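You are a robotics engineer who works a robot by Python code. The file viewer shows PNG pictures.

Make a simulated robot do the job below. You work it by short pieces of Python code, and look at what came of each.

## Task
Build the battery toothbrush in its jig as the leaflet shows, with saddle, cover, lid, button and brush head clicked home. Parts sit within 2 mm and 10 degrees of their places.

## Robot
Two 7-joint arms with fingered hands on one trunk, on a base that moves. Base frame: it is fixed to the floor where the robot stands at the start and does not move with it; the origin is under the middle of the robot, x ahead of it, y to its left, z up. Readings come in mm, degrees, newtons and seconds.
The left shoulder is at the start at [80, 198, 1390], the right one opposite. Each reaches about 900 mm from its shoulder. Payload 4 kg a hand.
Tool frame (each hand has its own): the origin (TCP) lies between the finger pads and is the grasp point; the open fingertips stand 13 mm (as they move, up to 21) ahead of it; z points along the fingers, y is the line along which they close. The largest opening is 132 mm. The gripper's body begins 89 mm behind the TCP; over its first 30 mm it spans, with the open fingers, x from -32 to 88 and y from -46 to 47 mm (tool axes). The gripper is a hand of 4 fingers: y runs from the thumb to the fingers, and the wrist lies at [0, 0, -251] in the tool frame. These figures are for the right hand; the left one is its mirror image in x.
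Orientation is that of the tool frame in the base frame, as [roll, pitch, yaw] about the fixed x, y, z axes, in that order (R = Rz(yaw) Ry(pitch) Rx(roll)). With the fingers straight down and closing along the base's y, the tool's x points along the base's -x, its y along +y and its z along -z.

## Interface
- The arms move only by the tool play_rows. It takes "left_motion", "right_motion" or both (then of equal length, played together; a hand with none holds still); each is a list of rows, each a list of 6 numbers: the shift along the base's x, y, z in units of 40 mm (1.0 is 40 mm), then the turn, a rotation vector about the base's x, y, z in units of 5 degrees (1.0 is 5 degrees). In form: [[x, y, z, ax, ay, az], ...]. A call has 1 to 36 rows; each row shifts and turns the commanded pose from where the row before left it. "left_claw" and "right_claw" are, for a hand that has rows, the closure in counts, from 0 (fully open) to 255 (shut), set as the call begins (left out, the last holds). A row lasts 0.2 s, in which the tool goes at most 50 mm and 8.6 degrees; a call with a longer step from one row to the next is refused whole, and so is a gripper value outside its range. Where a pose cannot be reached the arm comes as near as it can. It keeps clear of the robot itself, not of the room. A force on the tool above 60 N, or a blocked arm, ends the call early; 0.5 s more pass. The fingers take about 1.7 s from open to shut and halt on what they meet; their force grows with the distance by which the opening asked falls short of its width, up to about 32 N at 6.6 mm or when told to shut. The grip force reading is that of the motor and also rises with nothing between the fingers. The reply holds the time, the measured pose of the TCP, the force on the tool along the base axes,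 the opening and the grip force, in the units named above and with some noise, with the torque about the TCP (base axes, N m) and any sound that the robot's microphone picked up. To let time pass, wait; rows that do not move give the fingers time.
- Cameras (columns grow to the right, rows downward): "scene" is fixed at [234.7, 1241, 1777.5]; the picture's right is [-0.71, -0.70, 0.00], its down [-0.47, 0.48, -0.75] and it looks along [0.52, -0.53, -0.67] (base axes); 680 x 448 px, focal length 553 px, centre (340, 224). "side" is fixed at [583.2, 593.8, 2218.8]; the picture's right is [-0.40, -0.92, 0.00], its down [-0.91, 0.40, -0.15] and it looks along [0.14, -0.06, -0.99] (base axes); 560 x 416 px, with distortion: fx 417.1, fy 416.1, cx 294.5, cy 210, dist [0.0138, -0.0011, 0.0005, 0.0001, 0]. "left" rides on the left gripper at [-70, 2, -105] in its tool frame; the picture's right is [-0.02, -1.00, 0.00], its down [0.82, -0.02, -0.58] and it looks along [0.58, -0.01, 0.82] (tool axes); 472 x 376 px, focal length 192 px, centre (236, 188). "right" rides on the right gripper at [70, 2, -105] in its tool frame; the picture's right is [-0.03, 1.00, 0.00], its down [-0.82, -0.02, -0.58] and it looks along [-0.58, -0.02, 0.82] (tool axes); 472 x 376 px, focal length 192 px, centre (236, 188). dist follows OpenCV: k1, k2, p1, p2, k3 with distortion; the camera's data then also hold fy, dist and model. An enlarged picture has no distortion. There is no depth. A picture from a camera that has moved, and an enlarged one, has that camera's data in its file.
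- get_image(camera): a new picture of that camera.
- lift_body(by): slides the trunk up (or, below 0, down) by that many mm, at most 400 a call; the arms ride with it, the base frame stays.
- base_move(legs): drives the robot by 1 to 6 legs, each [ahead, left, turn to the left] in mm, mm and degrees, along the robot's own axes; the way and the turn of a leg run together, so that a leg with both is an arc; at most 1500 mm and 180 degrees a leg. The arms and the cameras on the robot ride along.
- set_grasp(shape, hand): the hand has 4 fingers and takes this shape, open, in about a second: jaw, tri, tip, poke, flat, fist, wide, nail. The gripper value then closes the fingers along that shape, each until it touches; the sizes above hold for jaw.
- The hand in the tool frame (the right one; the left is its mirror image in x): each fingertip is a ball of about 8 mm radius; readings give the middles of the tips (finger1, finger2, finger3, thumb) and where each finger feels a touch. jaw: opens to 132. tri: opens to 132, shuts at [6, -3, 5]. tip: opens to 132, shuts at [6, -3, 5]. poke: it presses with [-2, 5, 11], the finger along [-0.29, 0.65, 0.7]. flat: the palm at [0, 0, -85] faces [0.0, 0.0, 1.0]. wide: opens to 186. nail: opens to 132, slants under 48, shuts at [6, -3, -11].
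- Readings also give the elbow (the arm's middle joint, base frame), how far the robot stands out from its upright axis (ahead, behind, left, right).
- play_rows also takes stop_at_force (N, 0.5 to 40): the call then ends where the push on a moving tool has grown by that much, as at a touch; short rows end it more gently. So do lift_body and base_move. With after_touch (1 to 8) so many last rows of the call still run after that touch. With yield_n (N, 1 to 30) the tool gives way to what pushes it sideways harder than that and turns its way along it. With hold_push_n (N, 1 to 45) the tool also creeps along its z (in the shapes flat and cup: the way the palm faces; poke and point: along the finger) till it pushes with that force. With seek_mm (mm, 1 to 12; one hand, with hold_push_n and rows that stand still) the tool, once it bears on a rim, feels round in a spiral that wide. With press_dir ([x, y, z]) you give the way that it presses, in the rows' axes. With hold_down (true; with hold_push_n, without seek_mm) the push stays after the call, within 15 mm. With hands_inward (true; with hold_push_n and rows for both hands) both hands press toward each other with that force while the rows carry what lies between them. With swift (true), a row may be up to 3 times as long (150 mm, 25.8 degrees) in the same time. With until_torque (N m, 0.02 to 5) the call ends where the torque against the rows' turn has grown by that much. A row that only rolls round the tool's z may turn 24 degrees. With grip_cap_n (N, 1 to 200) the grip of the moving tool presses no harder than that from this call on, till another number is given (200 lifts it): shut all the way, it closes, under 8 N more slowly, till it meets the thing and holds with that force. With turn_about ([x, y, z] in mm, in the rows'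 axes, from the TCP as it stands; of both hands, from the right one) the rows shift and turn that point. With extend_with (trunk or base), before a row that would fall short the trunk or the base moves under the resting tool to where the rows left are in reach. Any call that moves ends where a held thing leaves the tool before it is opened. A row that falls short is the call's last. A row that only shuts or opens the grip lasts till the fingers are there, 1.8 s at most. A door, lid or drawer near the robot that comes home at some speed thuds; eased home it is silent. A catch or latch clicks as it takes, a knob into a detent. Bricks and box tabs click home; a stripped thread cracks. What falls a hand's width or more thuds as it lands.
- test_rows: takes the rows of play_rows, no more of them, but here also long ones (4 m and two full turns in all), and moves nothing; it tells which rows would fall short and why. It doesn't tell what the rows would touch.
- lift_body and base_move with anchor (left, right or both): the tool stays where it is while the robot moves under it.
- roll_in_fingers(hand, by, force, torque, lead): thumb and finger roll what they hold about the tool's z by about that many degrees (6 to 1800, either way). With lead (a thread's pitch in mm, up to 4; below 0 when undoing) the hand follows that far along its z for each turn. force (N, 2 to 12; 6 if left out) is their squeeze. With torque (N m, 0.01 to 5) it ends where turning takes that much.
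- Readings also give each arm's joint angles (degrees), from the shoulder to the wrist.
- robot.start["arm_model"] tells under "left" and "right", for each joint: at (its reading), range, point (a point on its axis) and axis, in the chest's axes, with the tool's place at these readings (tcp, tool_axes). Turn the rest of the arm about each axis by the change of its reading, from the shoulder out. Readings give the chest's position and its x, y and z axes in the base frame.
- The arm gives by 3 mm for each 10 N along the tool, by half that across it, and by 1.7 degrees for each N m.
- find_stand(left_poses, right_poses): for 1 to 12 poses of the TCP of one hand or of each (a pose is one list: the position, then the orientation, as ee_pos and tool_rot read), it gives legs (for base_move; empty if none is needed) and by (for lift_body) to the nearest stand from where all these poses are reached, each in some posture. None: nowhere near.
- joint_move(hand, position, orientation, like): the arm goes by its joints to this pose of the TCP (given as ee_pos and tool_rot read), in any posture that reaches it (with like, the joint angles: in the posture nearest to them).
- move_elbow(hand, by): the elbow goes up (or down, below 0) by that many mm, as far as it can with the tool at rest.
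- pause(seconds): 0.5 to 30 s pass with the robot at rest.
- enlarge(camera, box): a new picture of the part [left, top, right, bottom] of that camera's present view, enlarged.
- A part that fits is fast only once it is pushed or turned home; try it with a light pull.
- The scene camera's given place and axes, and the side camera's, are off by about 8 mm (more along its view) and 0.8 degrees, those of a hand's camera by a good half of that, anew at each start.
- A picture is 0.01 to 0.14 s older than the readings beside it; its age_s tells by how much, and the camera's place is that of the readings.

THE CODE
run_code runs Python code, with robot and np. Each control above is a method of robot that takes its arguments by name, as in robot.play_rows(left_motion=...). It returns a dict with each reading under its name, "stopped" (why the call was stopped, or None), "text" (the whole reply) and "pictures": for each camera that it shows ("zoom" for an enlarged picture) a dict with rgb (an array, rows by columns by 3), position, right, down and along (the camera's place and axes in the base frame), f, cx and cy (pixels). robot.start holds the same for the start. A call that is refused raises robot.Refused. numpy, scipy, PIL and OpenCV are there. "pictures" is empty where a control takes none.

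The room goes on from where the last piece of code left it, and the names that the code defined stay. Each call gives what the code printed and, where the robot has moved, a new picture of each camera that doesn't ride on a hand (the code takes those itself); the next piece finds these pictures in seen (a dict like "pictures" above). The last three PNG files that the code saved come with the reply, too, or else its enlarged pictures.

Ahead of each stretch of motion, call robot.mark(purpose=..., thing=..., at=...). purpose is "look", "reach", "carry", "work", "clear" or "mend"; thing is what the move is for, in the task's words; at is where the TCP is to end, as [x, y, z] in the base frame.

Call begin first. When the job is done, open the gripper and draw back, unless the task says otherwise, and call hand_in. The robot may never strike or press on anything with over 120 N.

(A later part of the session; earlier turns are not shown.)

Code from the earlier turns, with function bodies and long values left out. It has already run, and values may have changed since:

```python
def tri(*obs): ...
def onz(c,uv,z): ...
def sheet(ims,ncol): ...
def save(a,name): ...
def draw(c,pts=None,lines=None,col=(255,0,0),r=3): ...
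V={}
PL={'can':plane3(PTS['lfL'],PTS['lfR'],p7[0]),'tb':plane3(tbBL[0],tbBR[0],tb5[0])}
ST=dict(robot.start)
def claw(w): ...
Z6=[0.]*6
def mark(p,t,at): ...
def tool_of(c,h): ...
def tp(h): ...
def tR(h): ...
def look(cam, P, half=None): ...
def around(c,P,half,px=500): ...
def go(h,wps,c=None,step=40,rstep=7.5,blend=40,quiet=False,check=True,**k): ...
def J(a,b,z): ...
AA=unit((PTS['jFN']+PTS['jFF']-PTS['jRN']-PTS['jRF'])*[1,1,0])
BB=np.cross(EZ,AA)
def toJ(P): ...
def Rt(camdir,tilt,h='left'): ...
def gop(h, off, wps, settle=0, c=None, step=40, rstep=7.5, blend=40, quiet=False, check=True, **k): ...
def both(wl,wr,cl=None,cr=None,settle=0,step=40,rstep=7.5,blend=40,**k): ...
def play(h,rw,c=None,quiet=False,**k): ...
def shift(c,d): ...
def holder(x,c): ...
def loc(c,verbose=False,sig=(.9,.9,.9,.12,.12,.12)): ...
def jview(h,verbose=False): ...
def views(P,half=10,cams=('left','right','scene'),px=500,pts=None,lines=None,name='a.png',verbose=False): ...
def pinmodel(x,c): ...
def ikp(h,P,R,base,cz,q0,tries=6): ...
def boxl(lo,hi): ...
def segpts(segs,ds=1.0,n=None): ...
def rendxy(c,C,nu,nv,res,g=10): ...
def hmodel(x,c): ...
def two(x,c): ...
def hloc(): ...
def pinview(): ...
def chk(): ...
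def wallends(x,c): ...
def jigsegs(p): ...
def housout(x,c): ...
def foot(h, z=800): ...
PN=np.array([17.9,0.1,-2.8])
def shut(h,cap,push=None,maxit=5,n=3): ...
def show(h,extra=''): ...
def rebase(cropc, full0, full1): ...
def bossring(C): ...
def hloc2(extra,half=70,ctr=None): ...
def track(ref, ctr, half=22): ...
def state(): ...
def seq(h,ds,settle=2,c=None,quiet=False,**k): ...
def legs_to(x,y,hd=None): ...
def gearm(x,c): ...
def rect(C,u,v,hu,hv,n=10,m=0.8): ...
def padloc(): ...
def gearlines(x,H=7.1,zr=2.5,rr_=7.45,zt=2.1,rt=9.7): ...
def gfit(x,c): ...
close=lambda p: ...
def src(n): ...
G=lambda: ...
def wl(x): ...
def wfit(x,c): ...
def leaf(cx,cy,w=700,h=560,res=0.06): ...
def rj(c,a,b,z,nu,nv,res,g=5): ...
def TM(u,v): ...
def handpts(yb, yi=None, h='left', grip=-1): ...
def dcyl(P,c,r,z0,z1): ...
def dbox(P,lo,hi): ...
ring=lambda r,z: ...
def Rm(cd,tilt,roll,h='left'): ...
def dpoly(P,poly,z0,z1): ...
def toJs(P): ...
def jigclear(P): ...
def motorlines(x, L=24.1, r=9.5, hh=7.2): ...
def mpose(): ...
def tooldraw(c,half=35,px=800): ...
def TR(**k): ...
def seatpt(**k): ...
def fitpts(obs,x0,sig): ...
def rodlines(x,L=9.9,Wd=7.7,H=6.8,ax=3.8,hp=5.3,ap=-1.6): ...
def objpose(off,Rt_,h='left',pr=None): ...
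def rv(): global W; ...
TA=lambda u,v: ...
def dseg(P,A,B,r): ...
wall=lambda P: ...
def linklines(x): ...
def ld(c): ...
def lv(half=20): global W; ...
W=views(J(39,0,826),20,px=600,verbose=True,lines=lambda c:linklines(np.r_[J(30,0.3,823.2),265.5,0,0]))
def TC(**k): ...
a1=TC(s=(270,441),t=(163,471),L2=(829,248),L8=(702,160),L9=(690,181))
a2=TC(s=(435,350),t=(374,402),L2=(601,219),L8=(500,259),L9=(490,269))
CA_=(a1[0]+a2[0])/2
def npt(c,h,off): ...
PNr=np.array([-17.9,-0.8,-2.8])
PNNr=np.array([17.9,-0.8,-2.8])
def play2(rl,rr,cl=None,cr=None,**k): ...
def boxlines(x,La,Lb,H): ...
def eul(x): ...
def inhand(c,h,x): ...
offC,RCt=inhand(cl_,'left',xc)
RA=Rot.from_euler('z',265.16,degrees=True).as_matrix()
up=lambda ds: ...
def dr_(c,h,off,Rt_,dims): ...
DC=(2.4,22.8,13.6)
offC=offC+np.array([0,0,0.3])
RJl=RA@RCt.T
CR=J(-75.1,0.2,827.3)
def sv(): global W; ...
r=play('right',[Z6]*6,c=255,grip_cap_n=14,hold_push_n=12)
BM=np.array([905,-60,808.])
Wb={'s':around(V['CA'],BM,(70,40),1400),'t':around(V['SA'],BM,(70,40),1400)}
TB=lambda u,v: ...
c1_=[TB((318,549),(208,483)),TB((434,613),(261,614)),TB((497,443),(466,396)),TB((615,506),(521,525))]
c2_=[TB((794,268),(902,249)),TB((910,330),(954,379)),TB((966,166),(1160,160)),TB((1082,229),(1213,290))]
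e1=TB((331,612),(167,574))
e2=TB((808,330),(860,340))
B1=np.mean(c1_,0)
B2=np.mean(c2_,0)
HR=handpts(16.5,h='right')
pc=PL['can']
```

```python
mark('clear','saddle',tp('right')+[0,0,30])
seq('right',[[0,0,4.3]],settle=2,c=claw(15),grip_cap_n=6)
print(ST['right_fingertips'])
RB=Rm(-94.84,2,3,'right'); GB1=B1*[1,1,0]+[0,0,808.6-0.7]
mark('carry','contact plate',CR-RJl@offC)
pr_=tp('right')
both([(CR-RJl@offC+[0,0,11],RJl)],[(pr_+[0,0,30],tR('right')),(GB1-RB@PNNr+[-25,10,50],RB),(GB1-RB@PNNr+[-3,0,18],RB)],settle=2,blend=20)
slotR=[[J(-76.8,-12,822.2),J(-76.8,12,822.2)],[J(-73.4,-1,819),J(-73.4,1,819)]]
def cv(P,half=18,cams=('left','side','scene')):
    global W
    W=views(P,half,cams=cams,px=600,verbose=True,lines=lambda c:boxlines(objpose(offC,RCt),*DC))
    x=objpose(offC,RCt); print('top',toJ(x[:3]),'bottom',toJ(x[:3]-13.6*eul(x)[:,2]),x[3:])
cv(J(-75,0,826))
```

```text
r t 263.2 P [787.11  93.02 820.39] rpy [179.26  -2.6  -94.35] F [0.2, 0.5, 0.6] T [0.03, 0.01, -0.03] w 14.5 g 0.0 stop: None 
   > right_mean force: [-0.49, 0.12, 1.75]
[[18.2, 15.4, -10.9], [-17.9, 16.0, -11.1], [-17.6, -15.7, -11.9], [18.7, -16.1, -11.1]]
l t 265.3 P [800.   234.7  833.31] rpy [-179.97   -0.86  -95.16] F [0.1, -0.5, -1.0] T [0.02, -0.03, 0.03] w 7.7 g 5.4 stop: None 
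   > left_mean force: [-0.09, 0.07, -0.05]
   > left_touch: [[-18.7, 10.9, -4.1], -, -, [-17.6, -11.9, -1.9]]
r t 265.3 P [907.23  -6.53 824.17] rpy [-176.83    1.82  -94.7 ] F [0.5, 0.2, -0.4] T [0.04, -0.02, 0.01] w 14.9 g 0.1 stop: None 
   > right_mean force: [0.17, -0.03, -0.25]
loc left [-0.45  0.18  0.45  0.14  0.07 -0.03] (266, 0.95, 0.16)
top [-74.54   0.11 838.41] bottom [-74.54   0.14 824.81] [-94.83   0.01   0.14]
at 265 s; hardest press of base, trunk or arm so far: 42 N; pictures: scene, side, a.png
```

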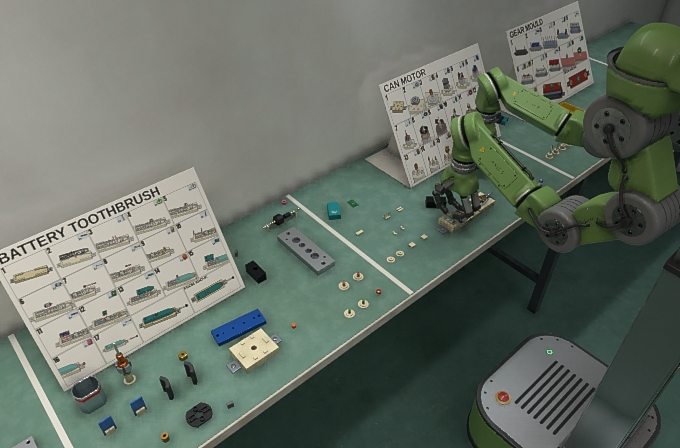

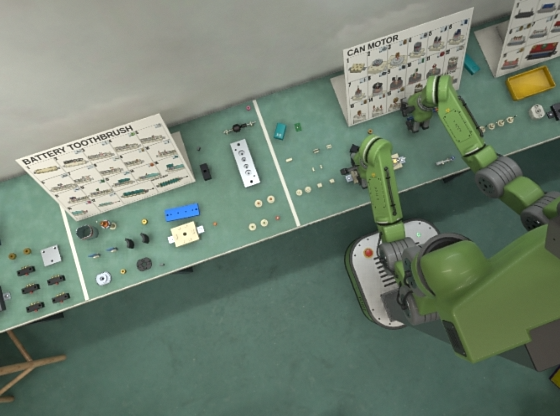

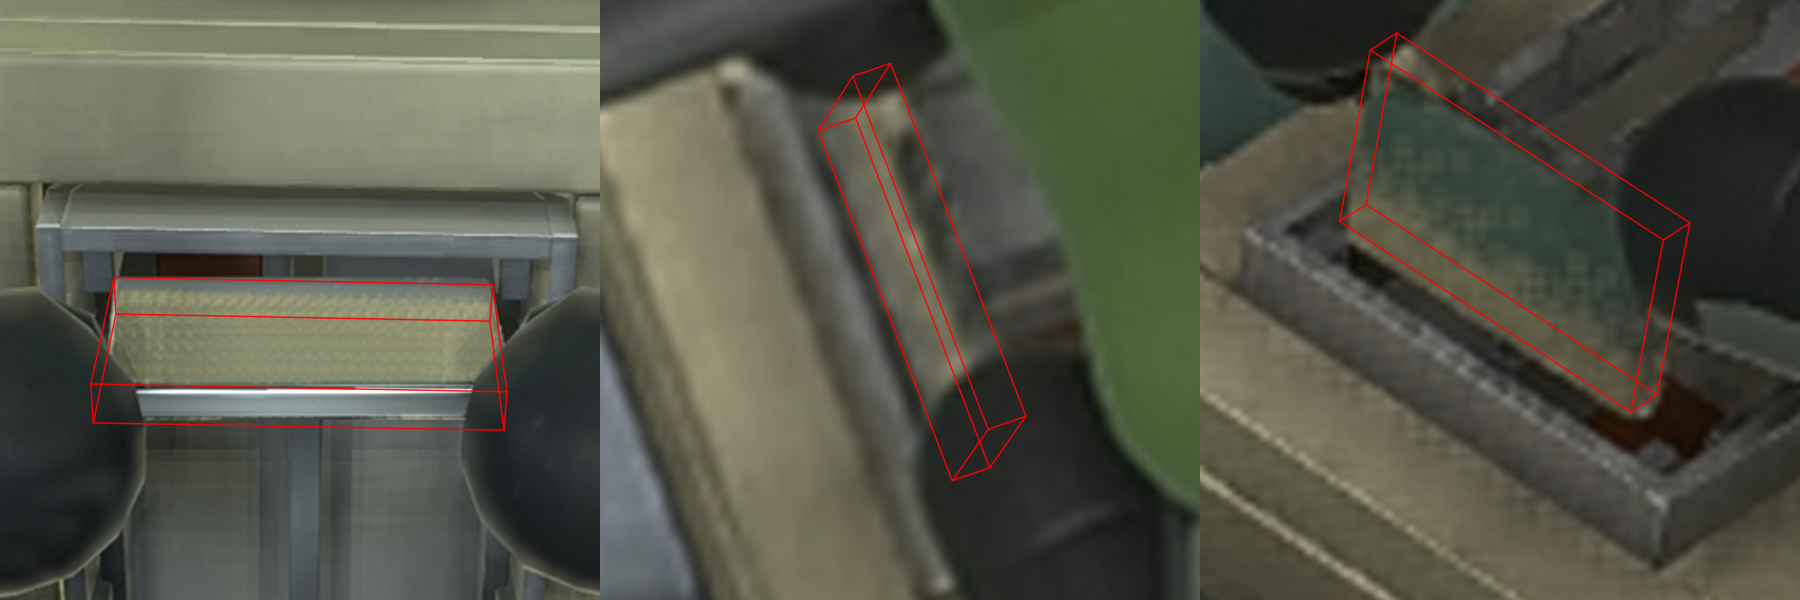

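```python
Wz={'left':around(W['left_full'],J(-75,0,826),(18,10),1440),'scene':around(W['scene_full'],J(-75,0,829),(20,16),1000)}
save(sheet([Wz['left'],Wz['scene']],1),'a.png')
```

```text
at 265 s; hardest press of base, trunk or arm so far: 42 N; pictures: a.png
```

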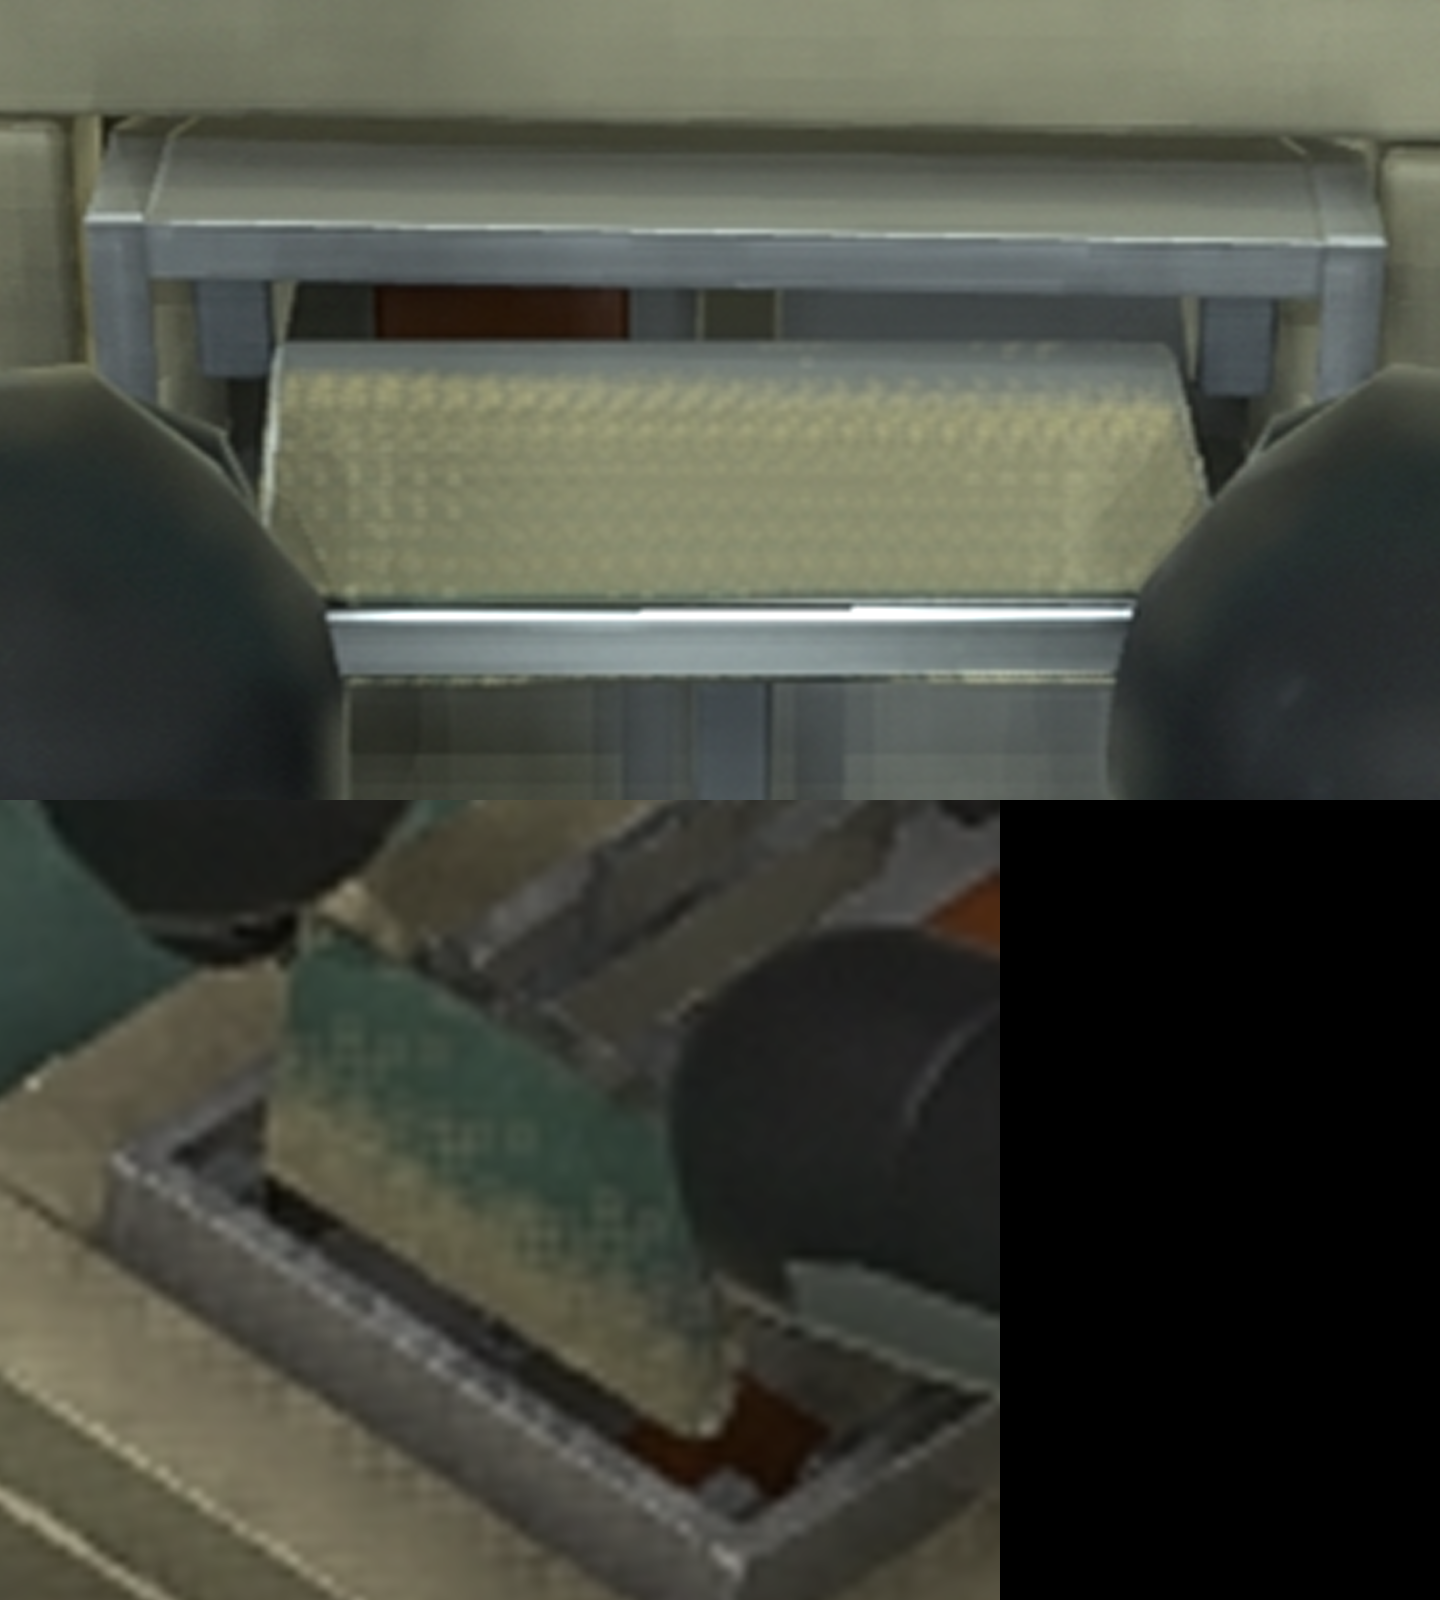

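```python
l,s=Wz['left'],Wz['scene']
for nm,u,v in [('rear -b outer',(86,217),(736,760)),('rear +b outer',(1386,243),(112,355))]:
    p,e=tri((l,u),(s,v)); print(nm,toJ(p),e)
for nm,u,z in [('wall in -b',(152,279),822.0),('wall in +b',(1320,299),822.0),('post -b',(268,378),821.4),('post +b',(1201,394),821.4),('rib',(737,340),819)]: print(nm,toJ(onz(l,u,z)))
obs=[(l,(279,341),(-1.15,-11.35,-13.6)),(l,(1171,343),(-1.15,11.35,-13.6)),(l,(732,603),(-1.15,0,0)),(l,(732,683),(1.15,0,0)),(s,(263,372),(-1.15,11.35,-13.6)),(s,(700,642),(-1.15,-11.35,-13.6)),(s,(308,112),(-1.15,11.35,0))]
xc,e=fitpts(obs,objpose(offC,RCt),(2,2,2,2,3,2)); print('top',toJ(xc[:3]),'bottom',toJ(xc[:3]-13.6*eul(xc)[:,2]),xc[3:],e)
```

```text
rear -b outer [-77.85 -16.07 822.16] [0.03, 0.03]
rear +b outer [-77.55  16.85 821.66] [0.01, 0.01]
wall in -b [-76.1  -14.55 822.  ]
wall in +b [-76.15  15.26 822.  ]
post -b [-73.13 -11.8  821.4 ]
post +b [-73.16  12.45 821.4 ]
rib [-73.33   0.34 819.  ]
top [-73.78   0.35 836.73] bottom [-73.89   0.03 823.14] [-94.76  -0.48  -1.36] [[-0.07  0.09]
 [-0.09  0.19]
 [-0.09  0.03]
 [-0.1   0.19]
 [-0.12  0.06]
 [-0.16  0.15]
 [-0.29 -0.02]]
at 265 s; hardest press of base, trunk or arm so far: 42 N; pictures: none, as the robot has not moved
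```

```python
offC=tR('left').T@(xc[:3]-tp('left')); RCt=tR('left').T@eul(xc)
offCb=offC+RCt@[0,0,-13.6]; RJl=RA@RCt.T
gop('left',offCb,[(J(-74.45,0.33,822.6),RJl),(J(-74.45,0.33,820.0),RJl)],settle=2,step=1.2,blend=0.3,stop_at_force=1.5)
cv(J(-75,0,824))
```

```text
l t 266.9 P [800.69 234.93 829.94] rpy [-178.97   -1.22  -95.11] F [0.0, -0.9, 0.5] T [0.01, 0.01, 0.02] w 7.2 g 5.8 stop: None pt [801.74 252.26 819.97]
   > left_mean force: [-0.66, 0.02, -0.27]
   > left_touch: [[-18.1, 10.5, -3.5], -, -, [-17.9, -12.0, -2.0]]
loc left [-0.58 -0.86  0.42  0.07  0.06  0.03] (280, 0.96, 0.18)
top [-75.27   0.88 833.22] bottom [-75.31   0.79 819.62] [-94.75  -0.19  -0.38]
at 267 s; hardest press of base, trunk or arm so far: 42 N; pictures: scene, side, a.png
```

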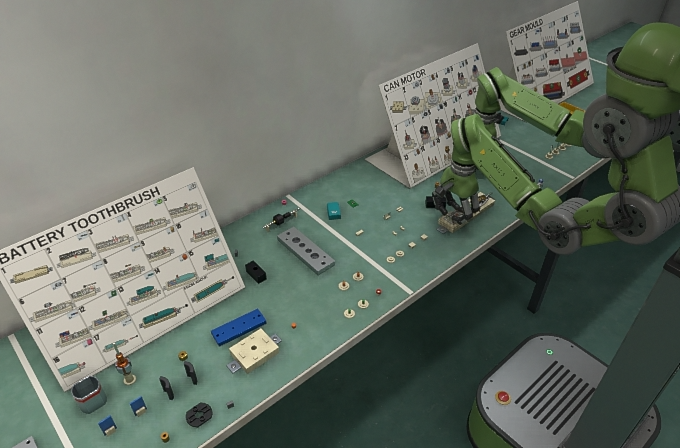

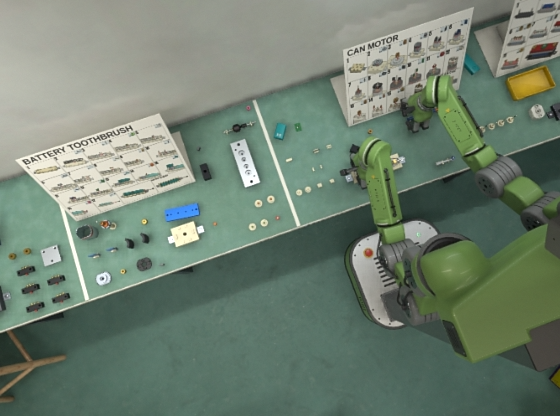

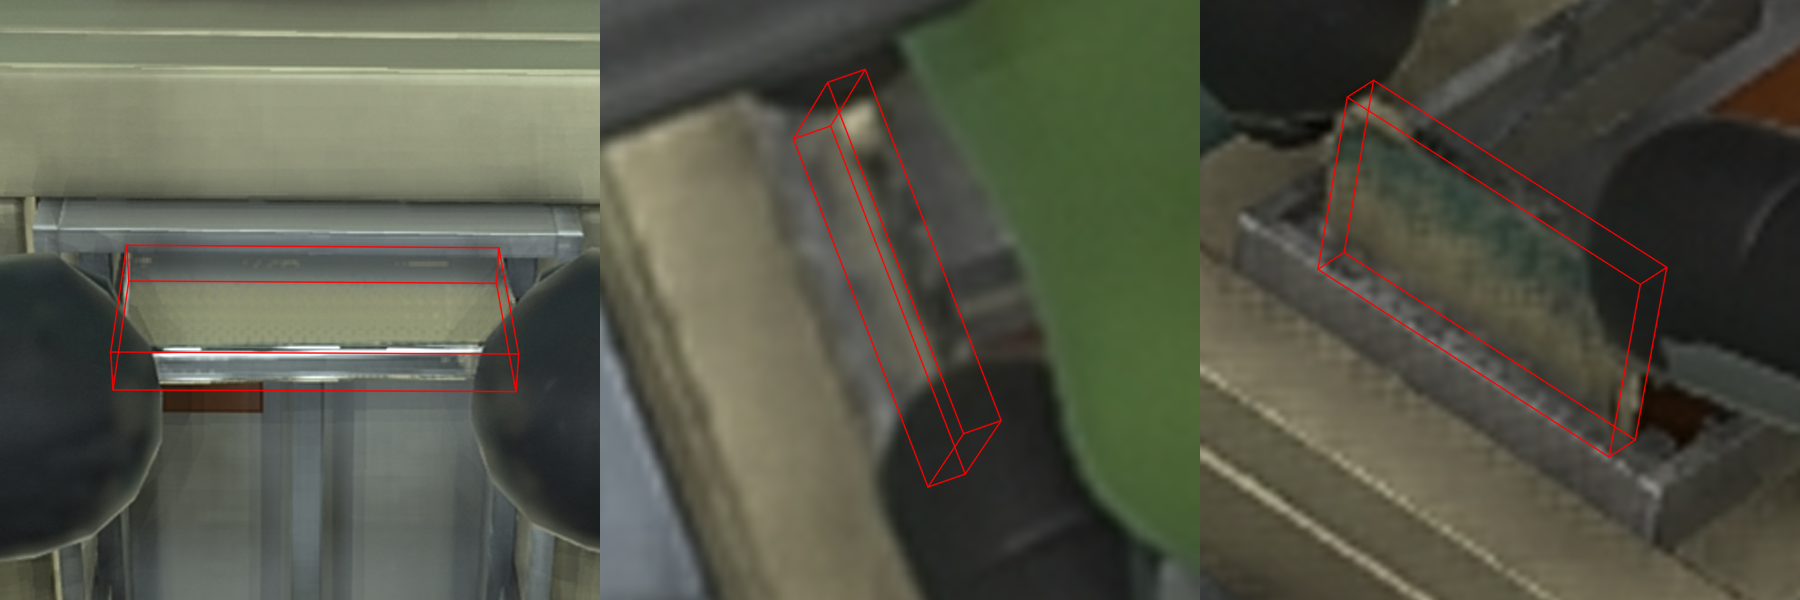

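```python
r=seq('left',[0.9*AA-0.35*BB+[0,0,-0.5]]+[[0,0,-1.1]]*5,settle=2,stop_at_force=1.8)
cv(J(-75,0,822))
```

```text
l t 269.0 P [800.29 234.9  824.16] rpy [-178.94   -1.22  -95.17] F [0.3, 0.1, -0.5] T [0.0, 0.01, 0.01] w 7.3 g 6.7 stop: stopped in row 8 (left hand): the force on the tool changed by as much as was asked; the commanded pose now lies on the row's line, as far along as the tool got 
   > left_mean force: [-0.6, 0.39, 1.45]
   > left_touch: [[-18.0, 11.5, -2.9], -, -, [-18.1, -10.7, -1.8]]
loc left [-0.02  0.09 -0.83  0.07  0.1  -0.01] (285, 0.96, 0.18)
top [-74.22   0.14 828.68] bottom [-74.26   0.07 815.08] [-94.77  -0.19  -0.31]
at 269 s; hardest press of base, trunk or arm so far: 42 N; pictures: scene, side, a.png
```

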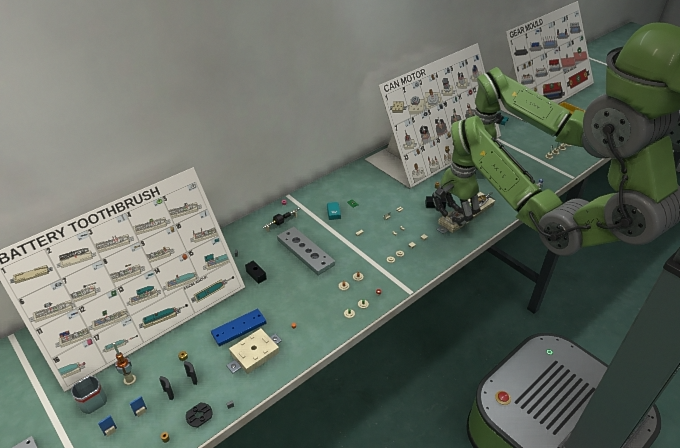

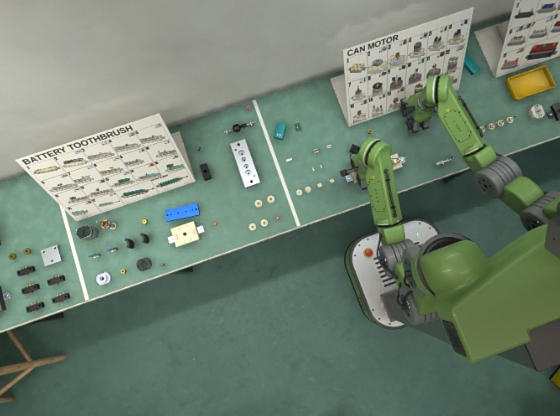

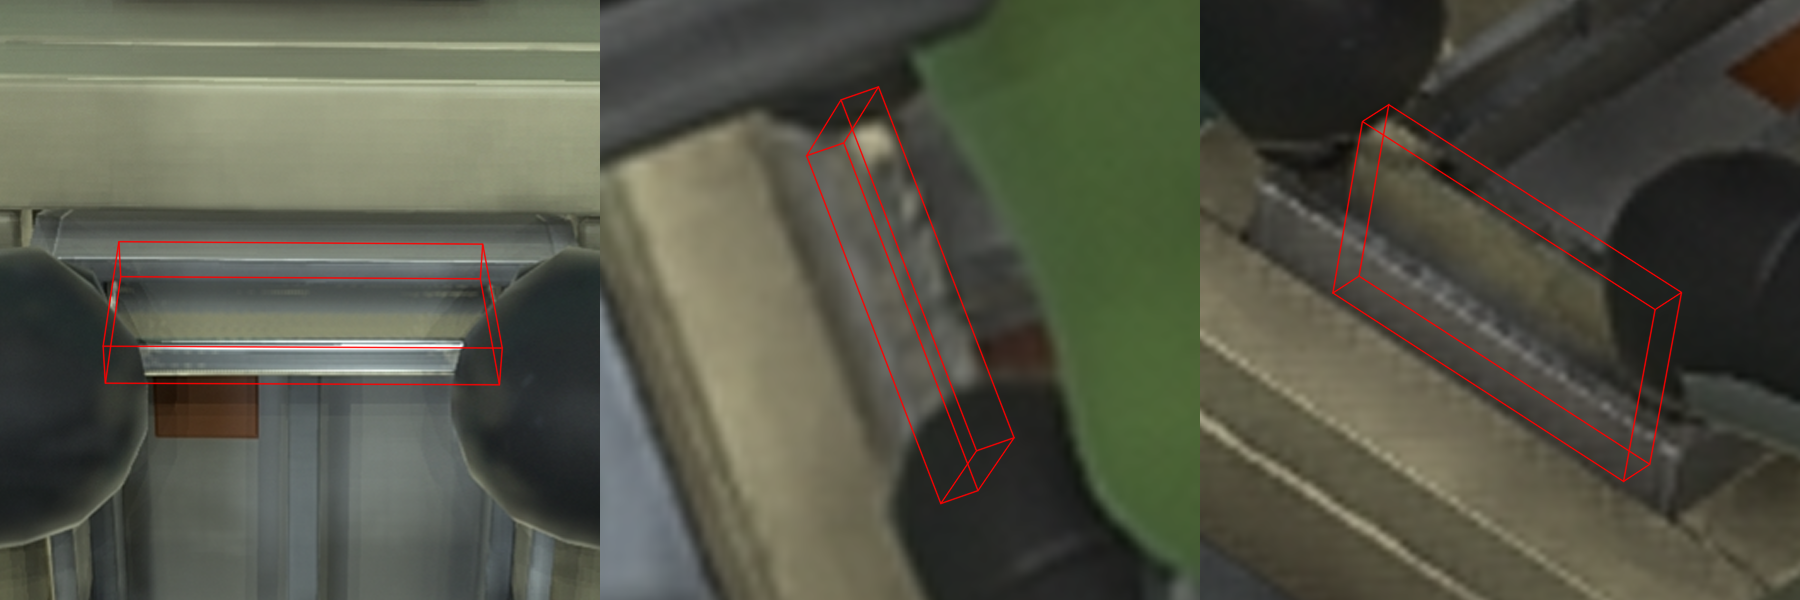

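```python
mark('clear','contact plate',tp('left')+[0,0,25])
play('left',[Z6]*3,c=claw(24))
cv(J(-75,0,822)); im1=sheet([W['left'],W['scene']],2)
RC=Rt(175.1,-3); GC=CA_+[-0.6,-0.4,-3.0]
mark('reach','contact plate',GC-RC@PN)
p0=tp('left')
go('left',[(p0+[0,0,30],tR('left')),(np.array([865,290,865]),Rt(135,-3)),(GC-RC@PN+[0,0,40],RC),(GC-RC@PN+[0,0,14],RC)],blend=20,quiet=True)
play('left',[Z6]*2)
cl_=look('left',GC,50); cl1=around(cl_,GC,(26,20),900)
save(sheet([im1,draw(cl1,[a1[0],a2[0],npt(cl_,'left',PN)],r=8)],1),'a.png')
```

```text
l t 270.5 P [800.45 234.76 824.88] rpy [-178.93   -1.22  -95.18] F [-0.3, -0.7, -0.4] T [-0.02, 0.02, 0.01] w 23.5 g 0.0 stop: None 
   > left_mean force: [-0.1, -0.04, 0.13]
loc left [ 0.16 -0.09 -0.27  0.07  0.11 -0.01] (285, 0.94, 0.19)
top [-74.25   0.13 828.83] bottom [-74.29   0.06 815.24] [-94.77  -0.19  -0.29]
l t 274.4 P [920.86 341.17 822.63] rpy [-179.87    3.17   -4.79] F [-0.8, -0.3, 0.0] T [0.02, 0.02, 0.02] w 23.5 g 0.0 stop: None 
   > left_mean force: [0.05, -0.18, -0.12]
at 274 s; hardest press of base, trunk or arm so far: 42 N; pictures: scene, side, a.png
```

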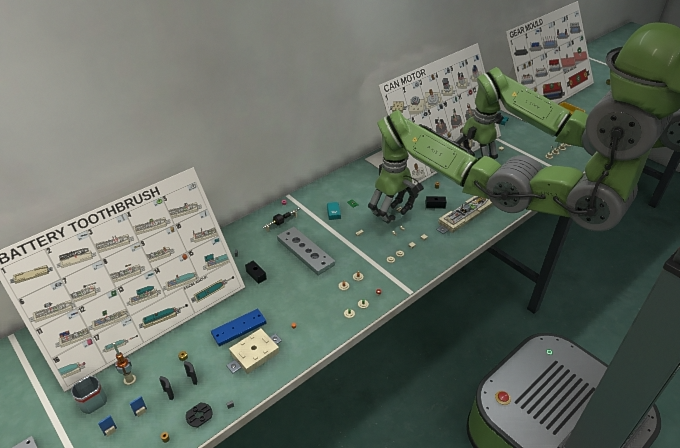

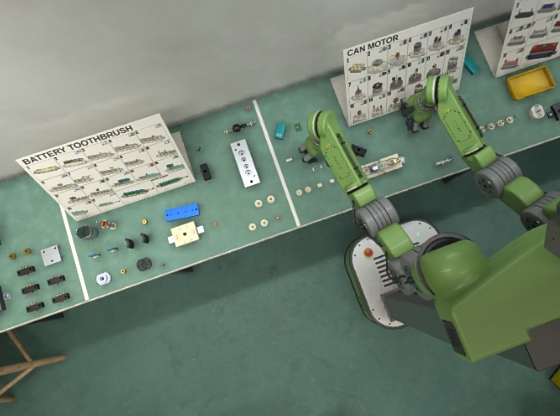

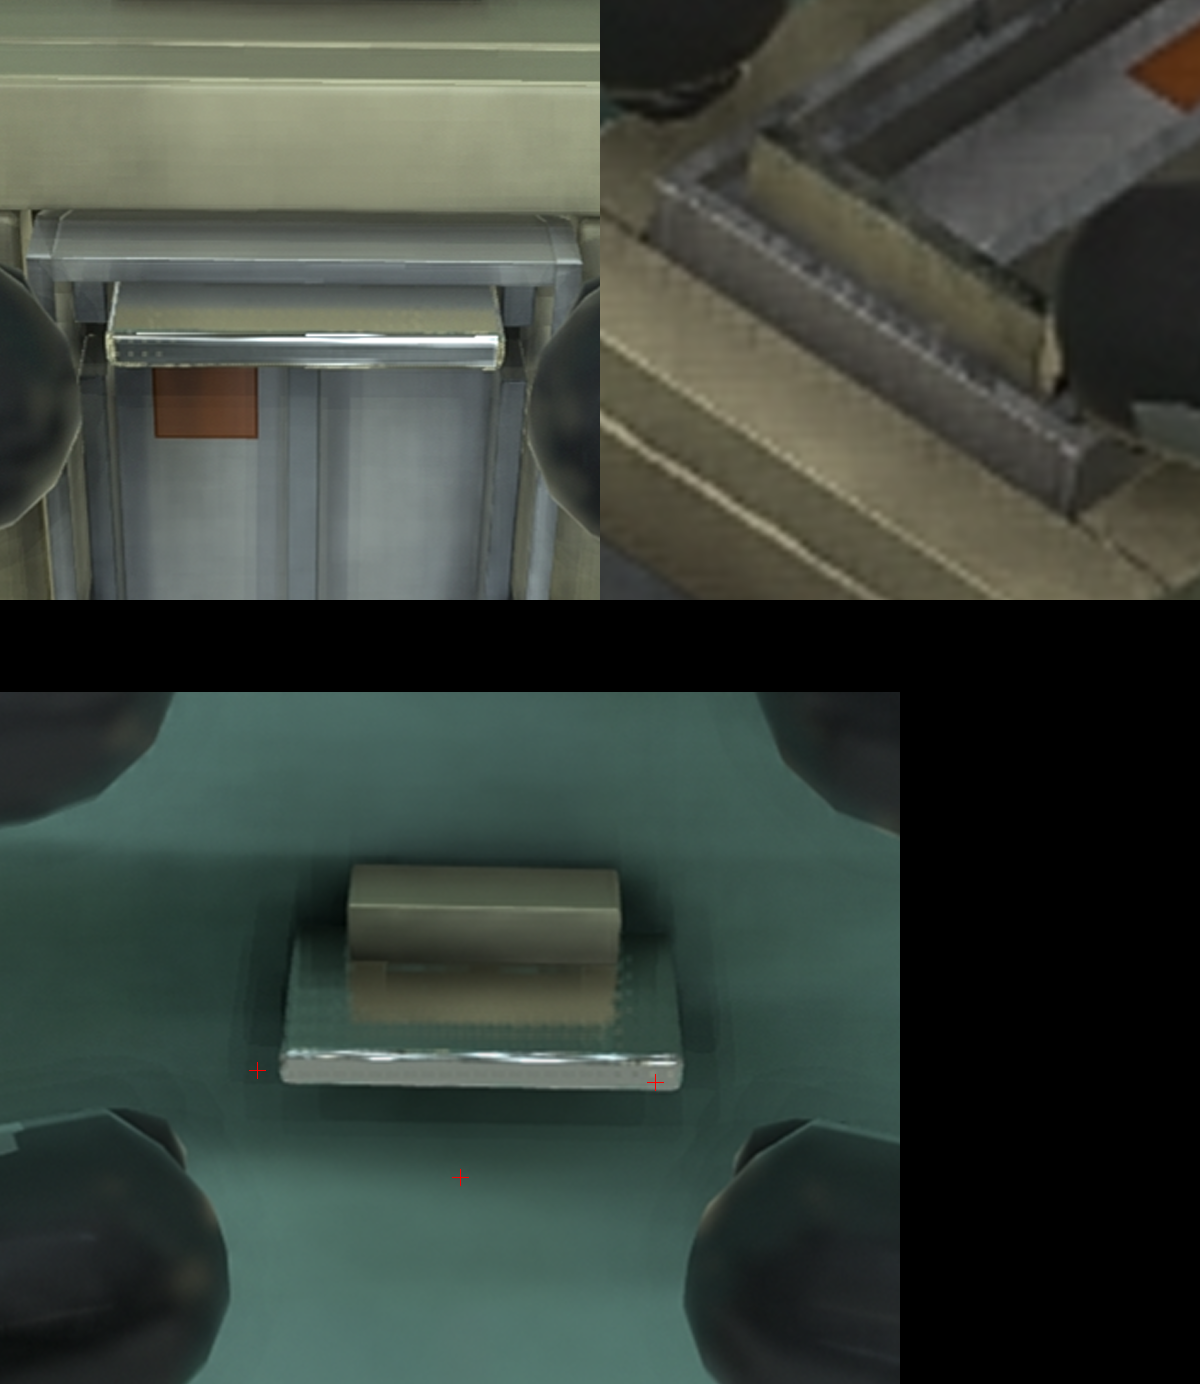

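```python
e1=onz(cl1,(279,374),813.7); e2=onz(cl1,(683,381),813.7); dl=(tool_of(cl_,'left')[0]-tp('left'))*[1,1,0]
CAc=(e1+e2)/2-dl; hdc=np.degrees(np.arctan2(*(e2-e1)[[1,0]])); print(CAc,np.linalg.norm(e1-e2),hdc,dl)
RC=Rt(hdc+90,-3); GC=CAc-[0,0,3.0]
gop('left',PN,[(GC+[0,0,7],RC),(GC,RC)],settle=2,step=4,blend=2,stop_at_force=2.5)
cl_=look('left',GC,50); cl1=around(cl_,GC,(26,20),900)
cS=look('scene',J(-40,0,820),45); cT=look('side',J(-40,0,820),45)
save(sheet([draw(cl1,[npt(cl_,'left',PN)],r=8),rj(cS,-52,0,821.4,900,560,0.07),rj(cT,-52,0,821.4,900,560,0.07),rj(W['left_full'],-52,0,821.4,900,560,0.07)],2),'a.png')
print(npt(cl_,'left',PN),tp('left')+tR('left')@PN)
```

```text
[939.4  340.54 813.7 ] 22.948675912251627 85.22478249379522 [-0.18  0.35 -0.  ]
l t 276.0 P [921.44 341.37 808.89] rpy [179.67   2.85  -4.91] F [0.1, 0.0, 0.7] T [-0.04, 0.03, -0.04] w 23.5 g 0.2 stop: None pt [939.38 339.75 810.79]
   > left_mean force: [-0.27, -0.56, 0.03]
[939.14 338.38 810.32] [939.38 339.75 810.79]
at 276 s; hardest press of base, trunk or arm so far: 42 N; pictures: scene, side, a.png
```

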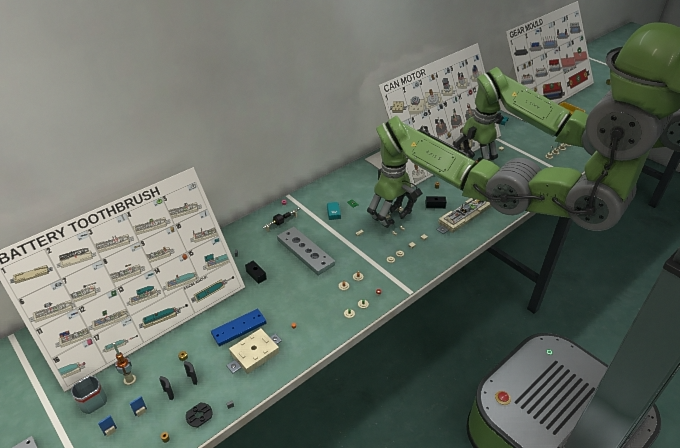

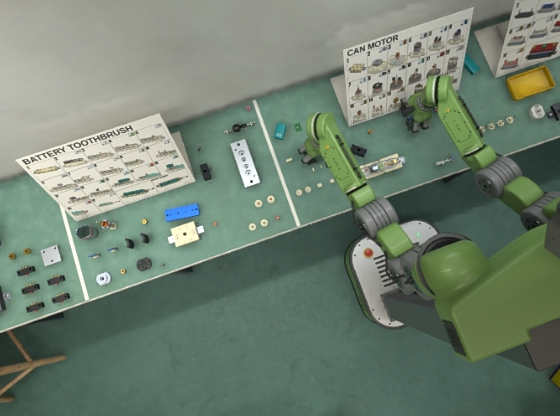

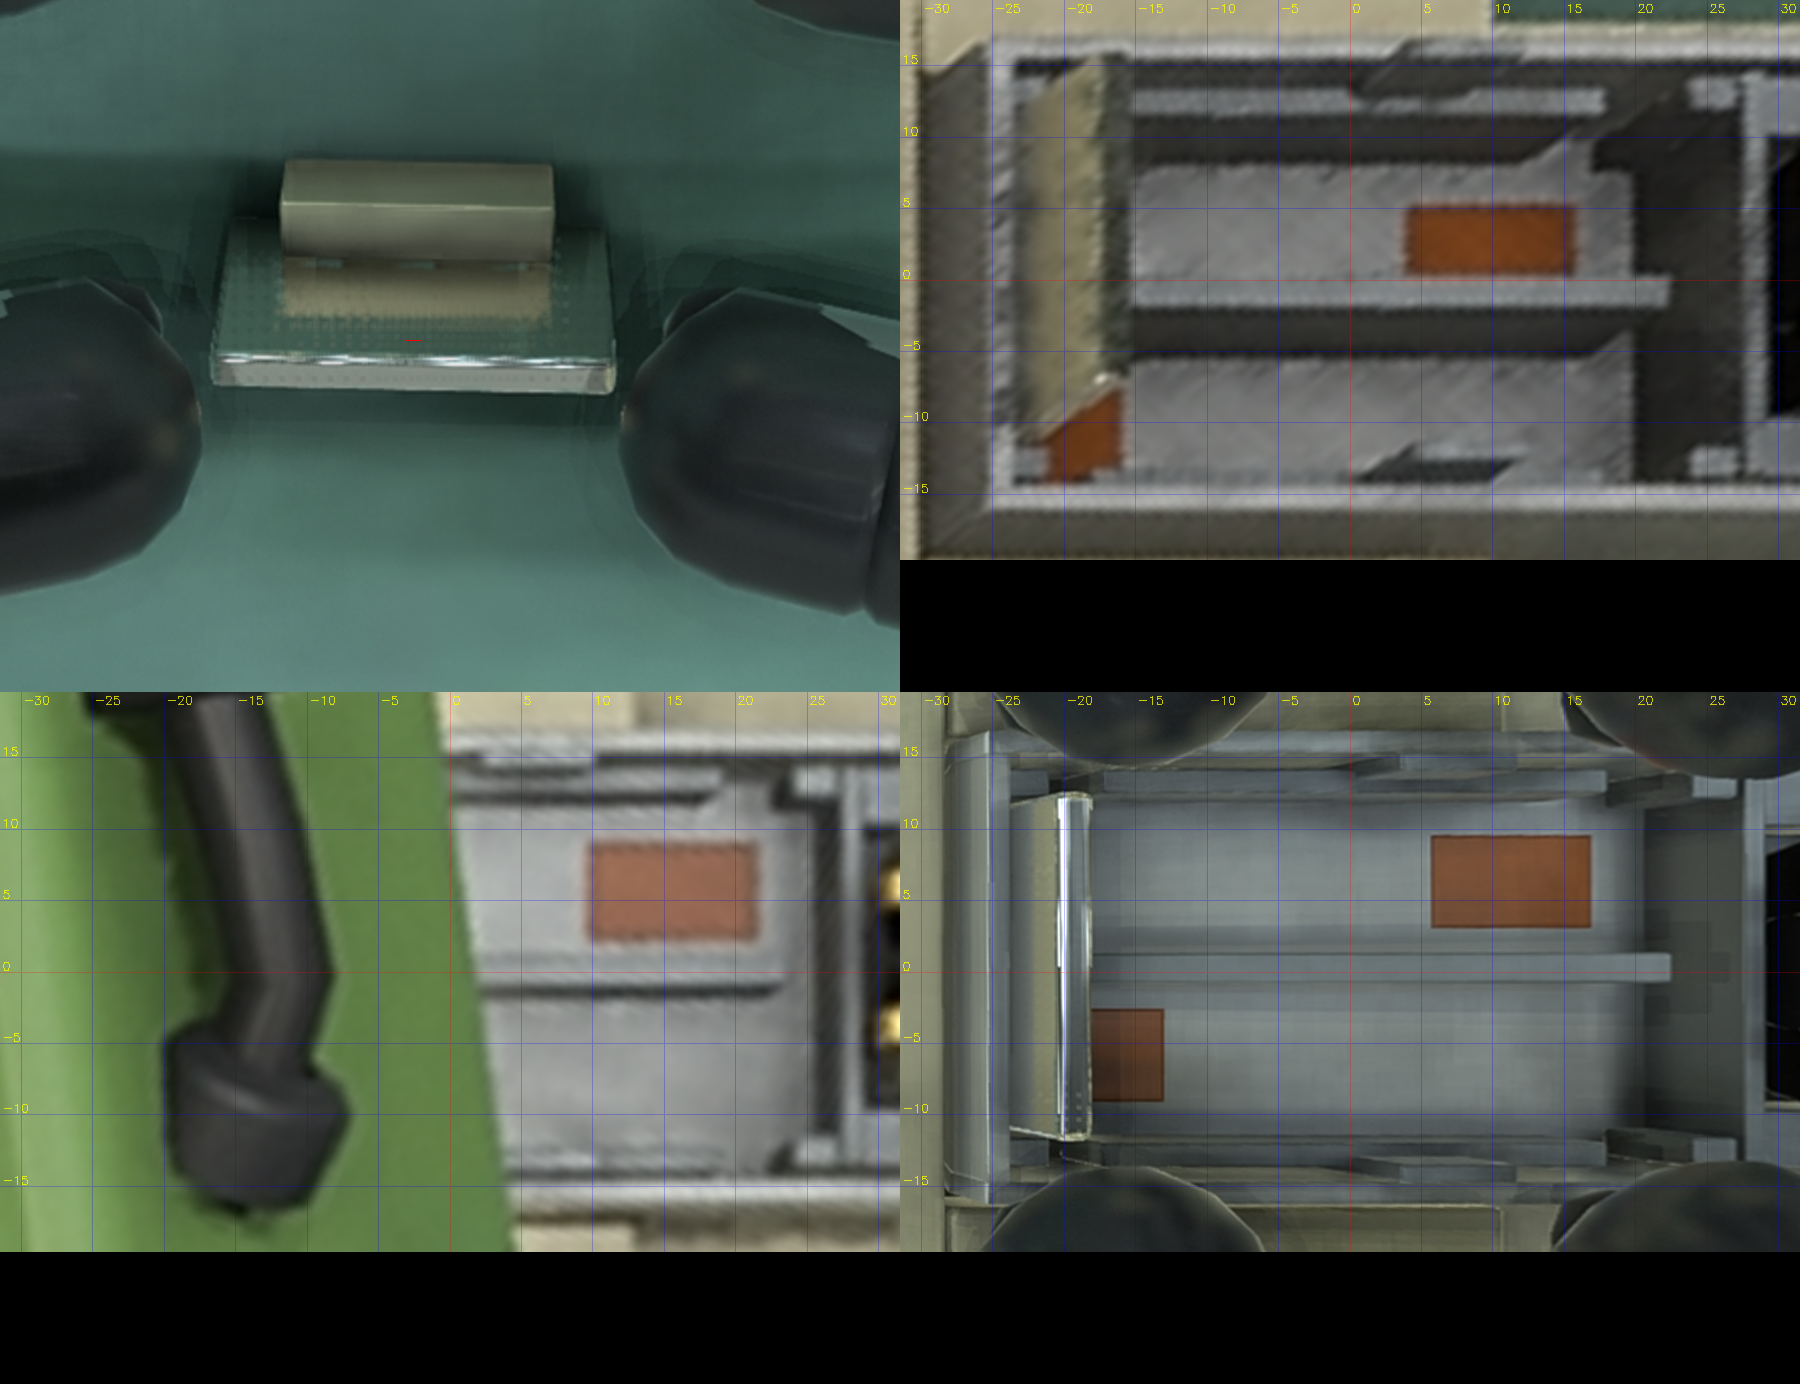

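```python
play('left',[Z6]*6,c=255,grip_cap_n=5); print(ST['left_fingertips'])
cl_=look('left',GC,50); cl1=around(cl_,GC,(26,20),900)
save(cl1,'a.png')
```

```text
l t 282.2 P [921.65 341.28 809.13] rpy [179.7    2.78  -4.9 ] F [0.6, 0.6, 2.2] T [-0.04, -0.06, 0.02] w 5.4 g 5.2 stop: None 
   > left_mean force: [0.17, 0.03, 1.75]
   > left_touch: [-, [16.8, 12.5, -4.5], [16.7, -11.7, -4.8], -]
[[-18.7, 4.3, -11.5], [19.0, 17.3, -11.0], [18.2, -16.7, -11.4], [-18.9, -7.7, -11.2]]
at 282 s; hardest press of base, trunk or arm so far: 42 N; pictures: scene, side, a.png
```

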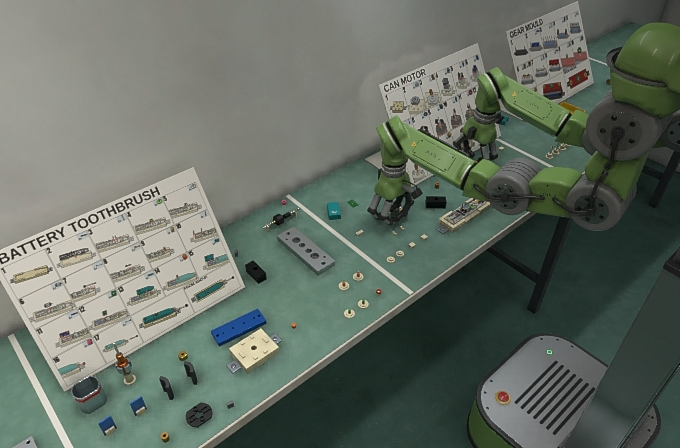

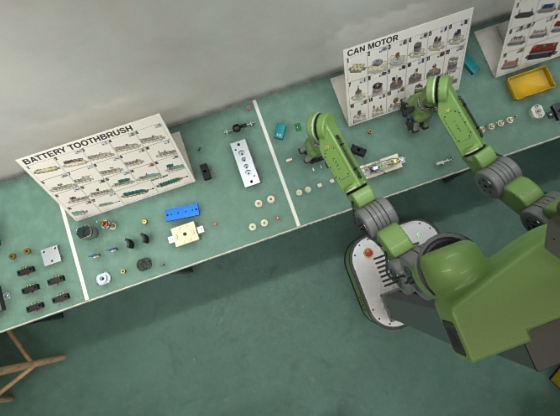

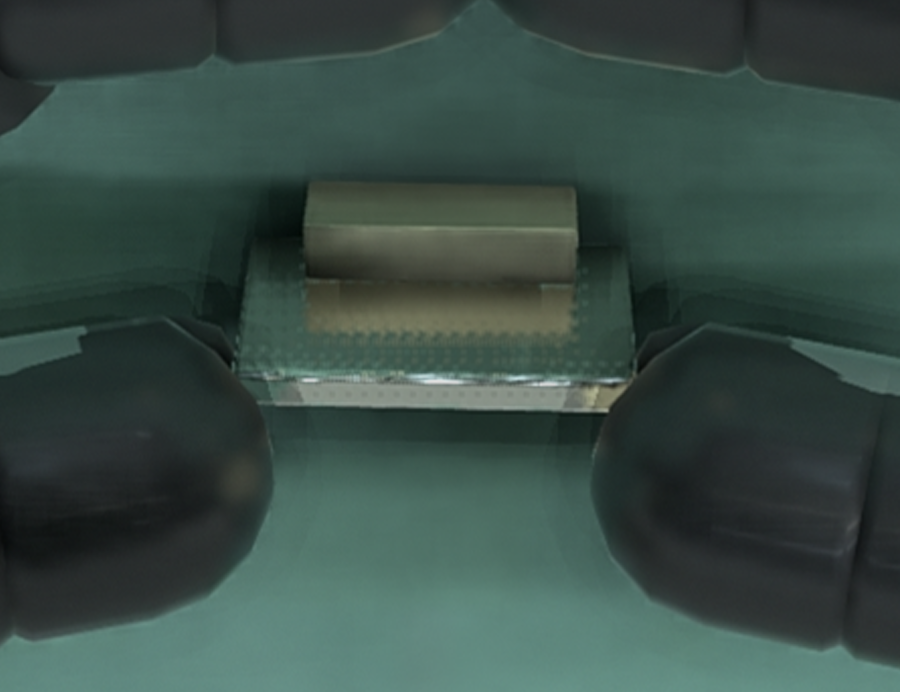

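```python
obs=[(cl1,(250,237),(-1.15,-11.4,-13.6)),(cl1,(628,248),(-1.15,11.4,-13.6)),(cl1,(436,375),(-1.15,0,0)),(cl1,(436,409),(1.15,0,0))]
xc,e=fitpts(obs,[*CAc,-4.8,0,0],(2,2,.4,2,1,.5)); print(xc,e)
offC,RCt=inhand(cl_,'left',xc); offC=offC+[0,0,0.6]; print(offC)
offCb=offC+RCt@[0,0,-13.6]; RJl=RA@RCt.T; CF=J(-26.2,0.3,813.7)
mark('carry','contact plate',CF-RJl@offCb)
p0=tp('left')+tR('left')@offCb
gop('left',offCb,[(p0+[0,0,35],None),(CF+[20,25,50],RJl),(CF+[0,0,35]-1.0*AA,RJl),(CF+[0,0,11]-0.7*AA,RJl)],settle=2,blend=15)
cv(J(-27,0,828))
Wz={'left':around(W['left_full'],J(-27,0,828),(18,11),1260),'scene':around(W['scene_full'],J(-27,0,830),(20,16),900)}
save(sheet([Wz['left'],Wz['scene']],1),'b.png')
```

```text
[940.1  339.78 814.15  -5.45   0.73  -0.23] [[ 0.24 -0.02]
 [-0.18 -0.06]
 [-0.    0.07]
 [-0.06 -0.02]]
[17.5   0.09 -4.51]
l t 285.9 P [799.22 223.05 834.48] rpy [-179.91    3.57  -94.11] F [0.8, 0.1, 0.4] T [-0.04, 0.0, -0.02] w 5.4 g 5.1 stop: None pt [797.88 205.37 824.29]
   > left_mean force: [-0.32, -0.2, -0.39]
   > left_touch: [-, [16.3, 11.9, -3.7], [16.9, -10.4, -3.5], -]
loc left [-0.25 -0.64 -0.21 -0.02  0.07 -0.07] (274, 0.96, 0.17)
top [-28.16   0.7  838.07] bottom [-28.18   0.75 824.47] [-94.61  -0.08   0.22]
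at 286 s; hardest press of base, trunk or arm so far: 42 N; pictures: scene, side, a.png, b.png
```

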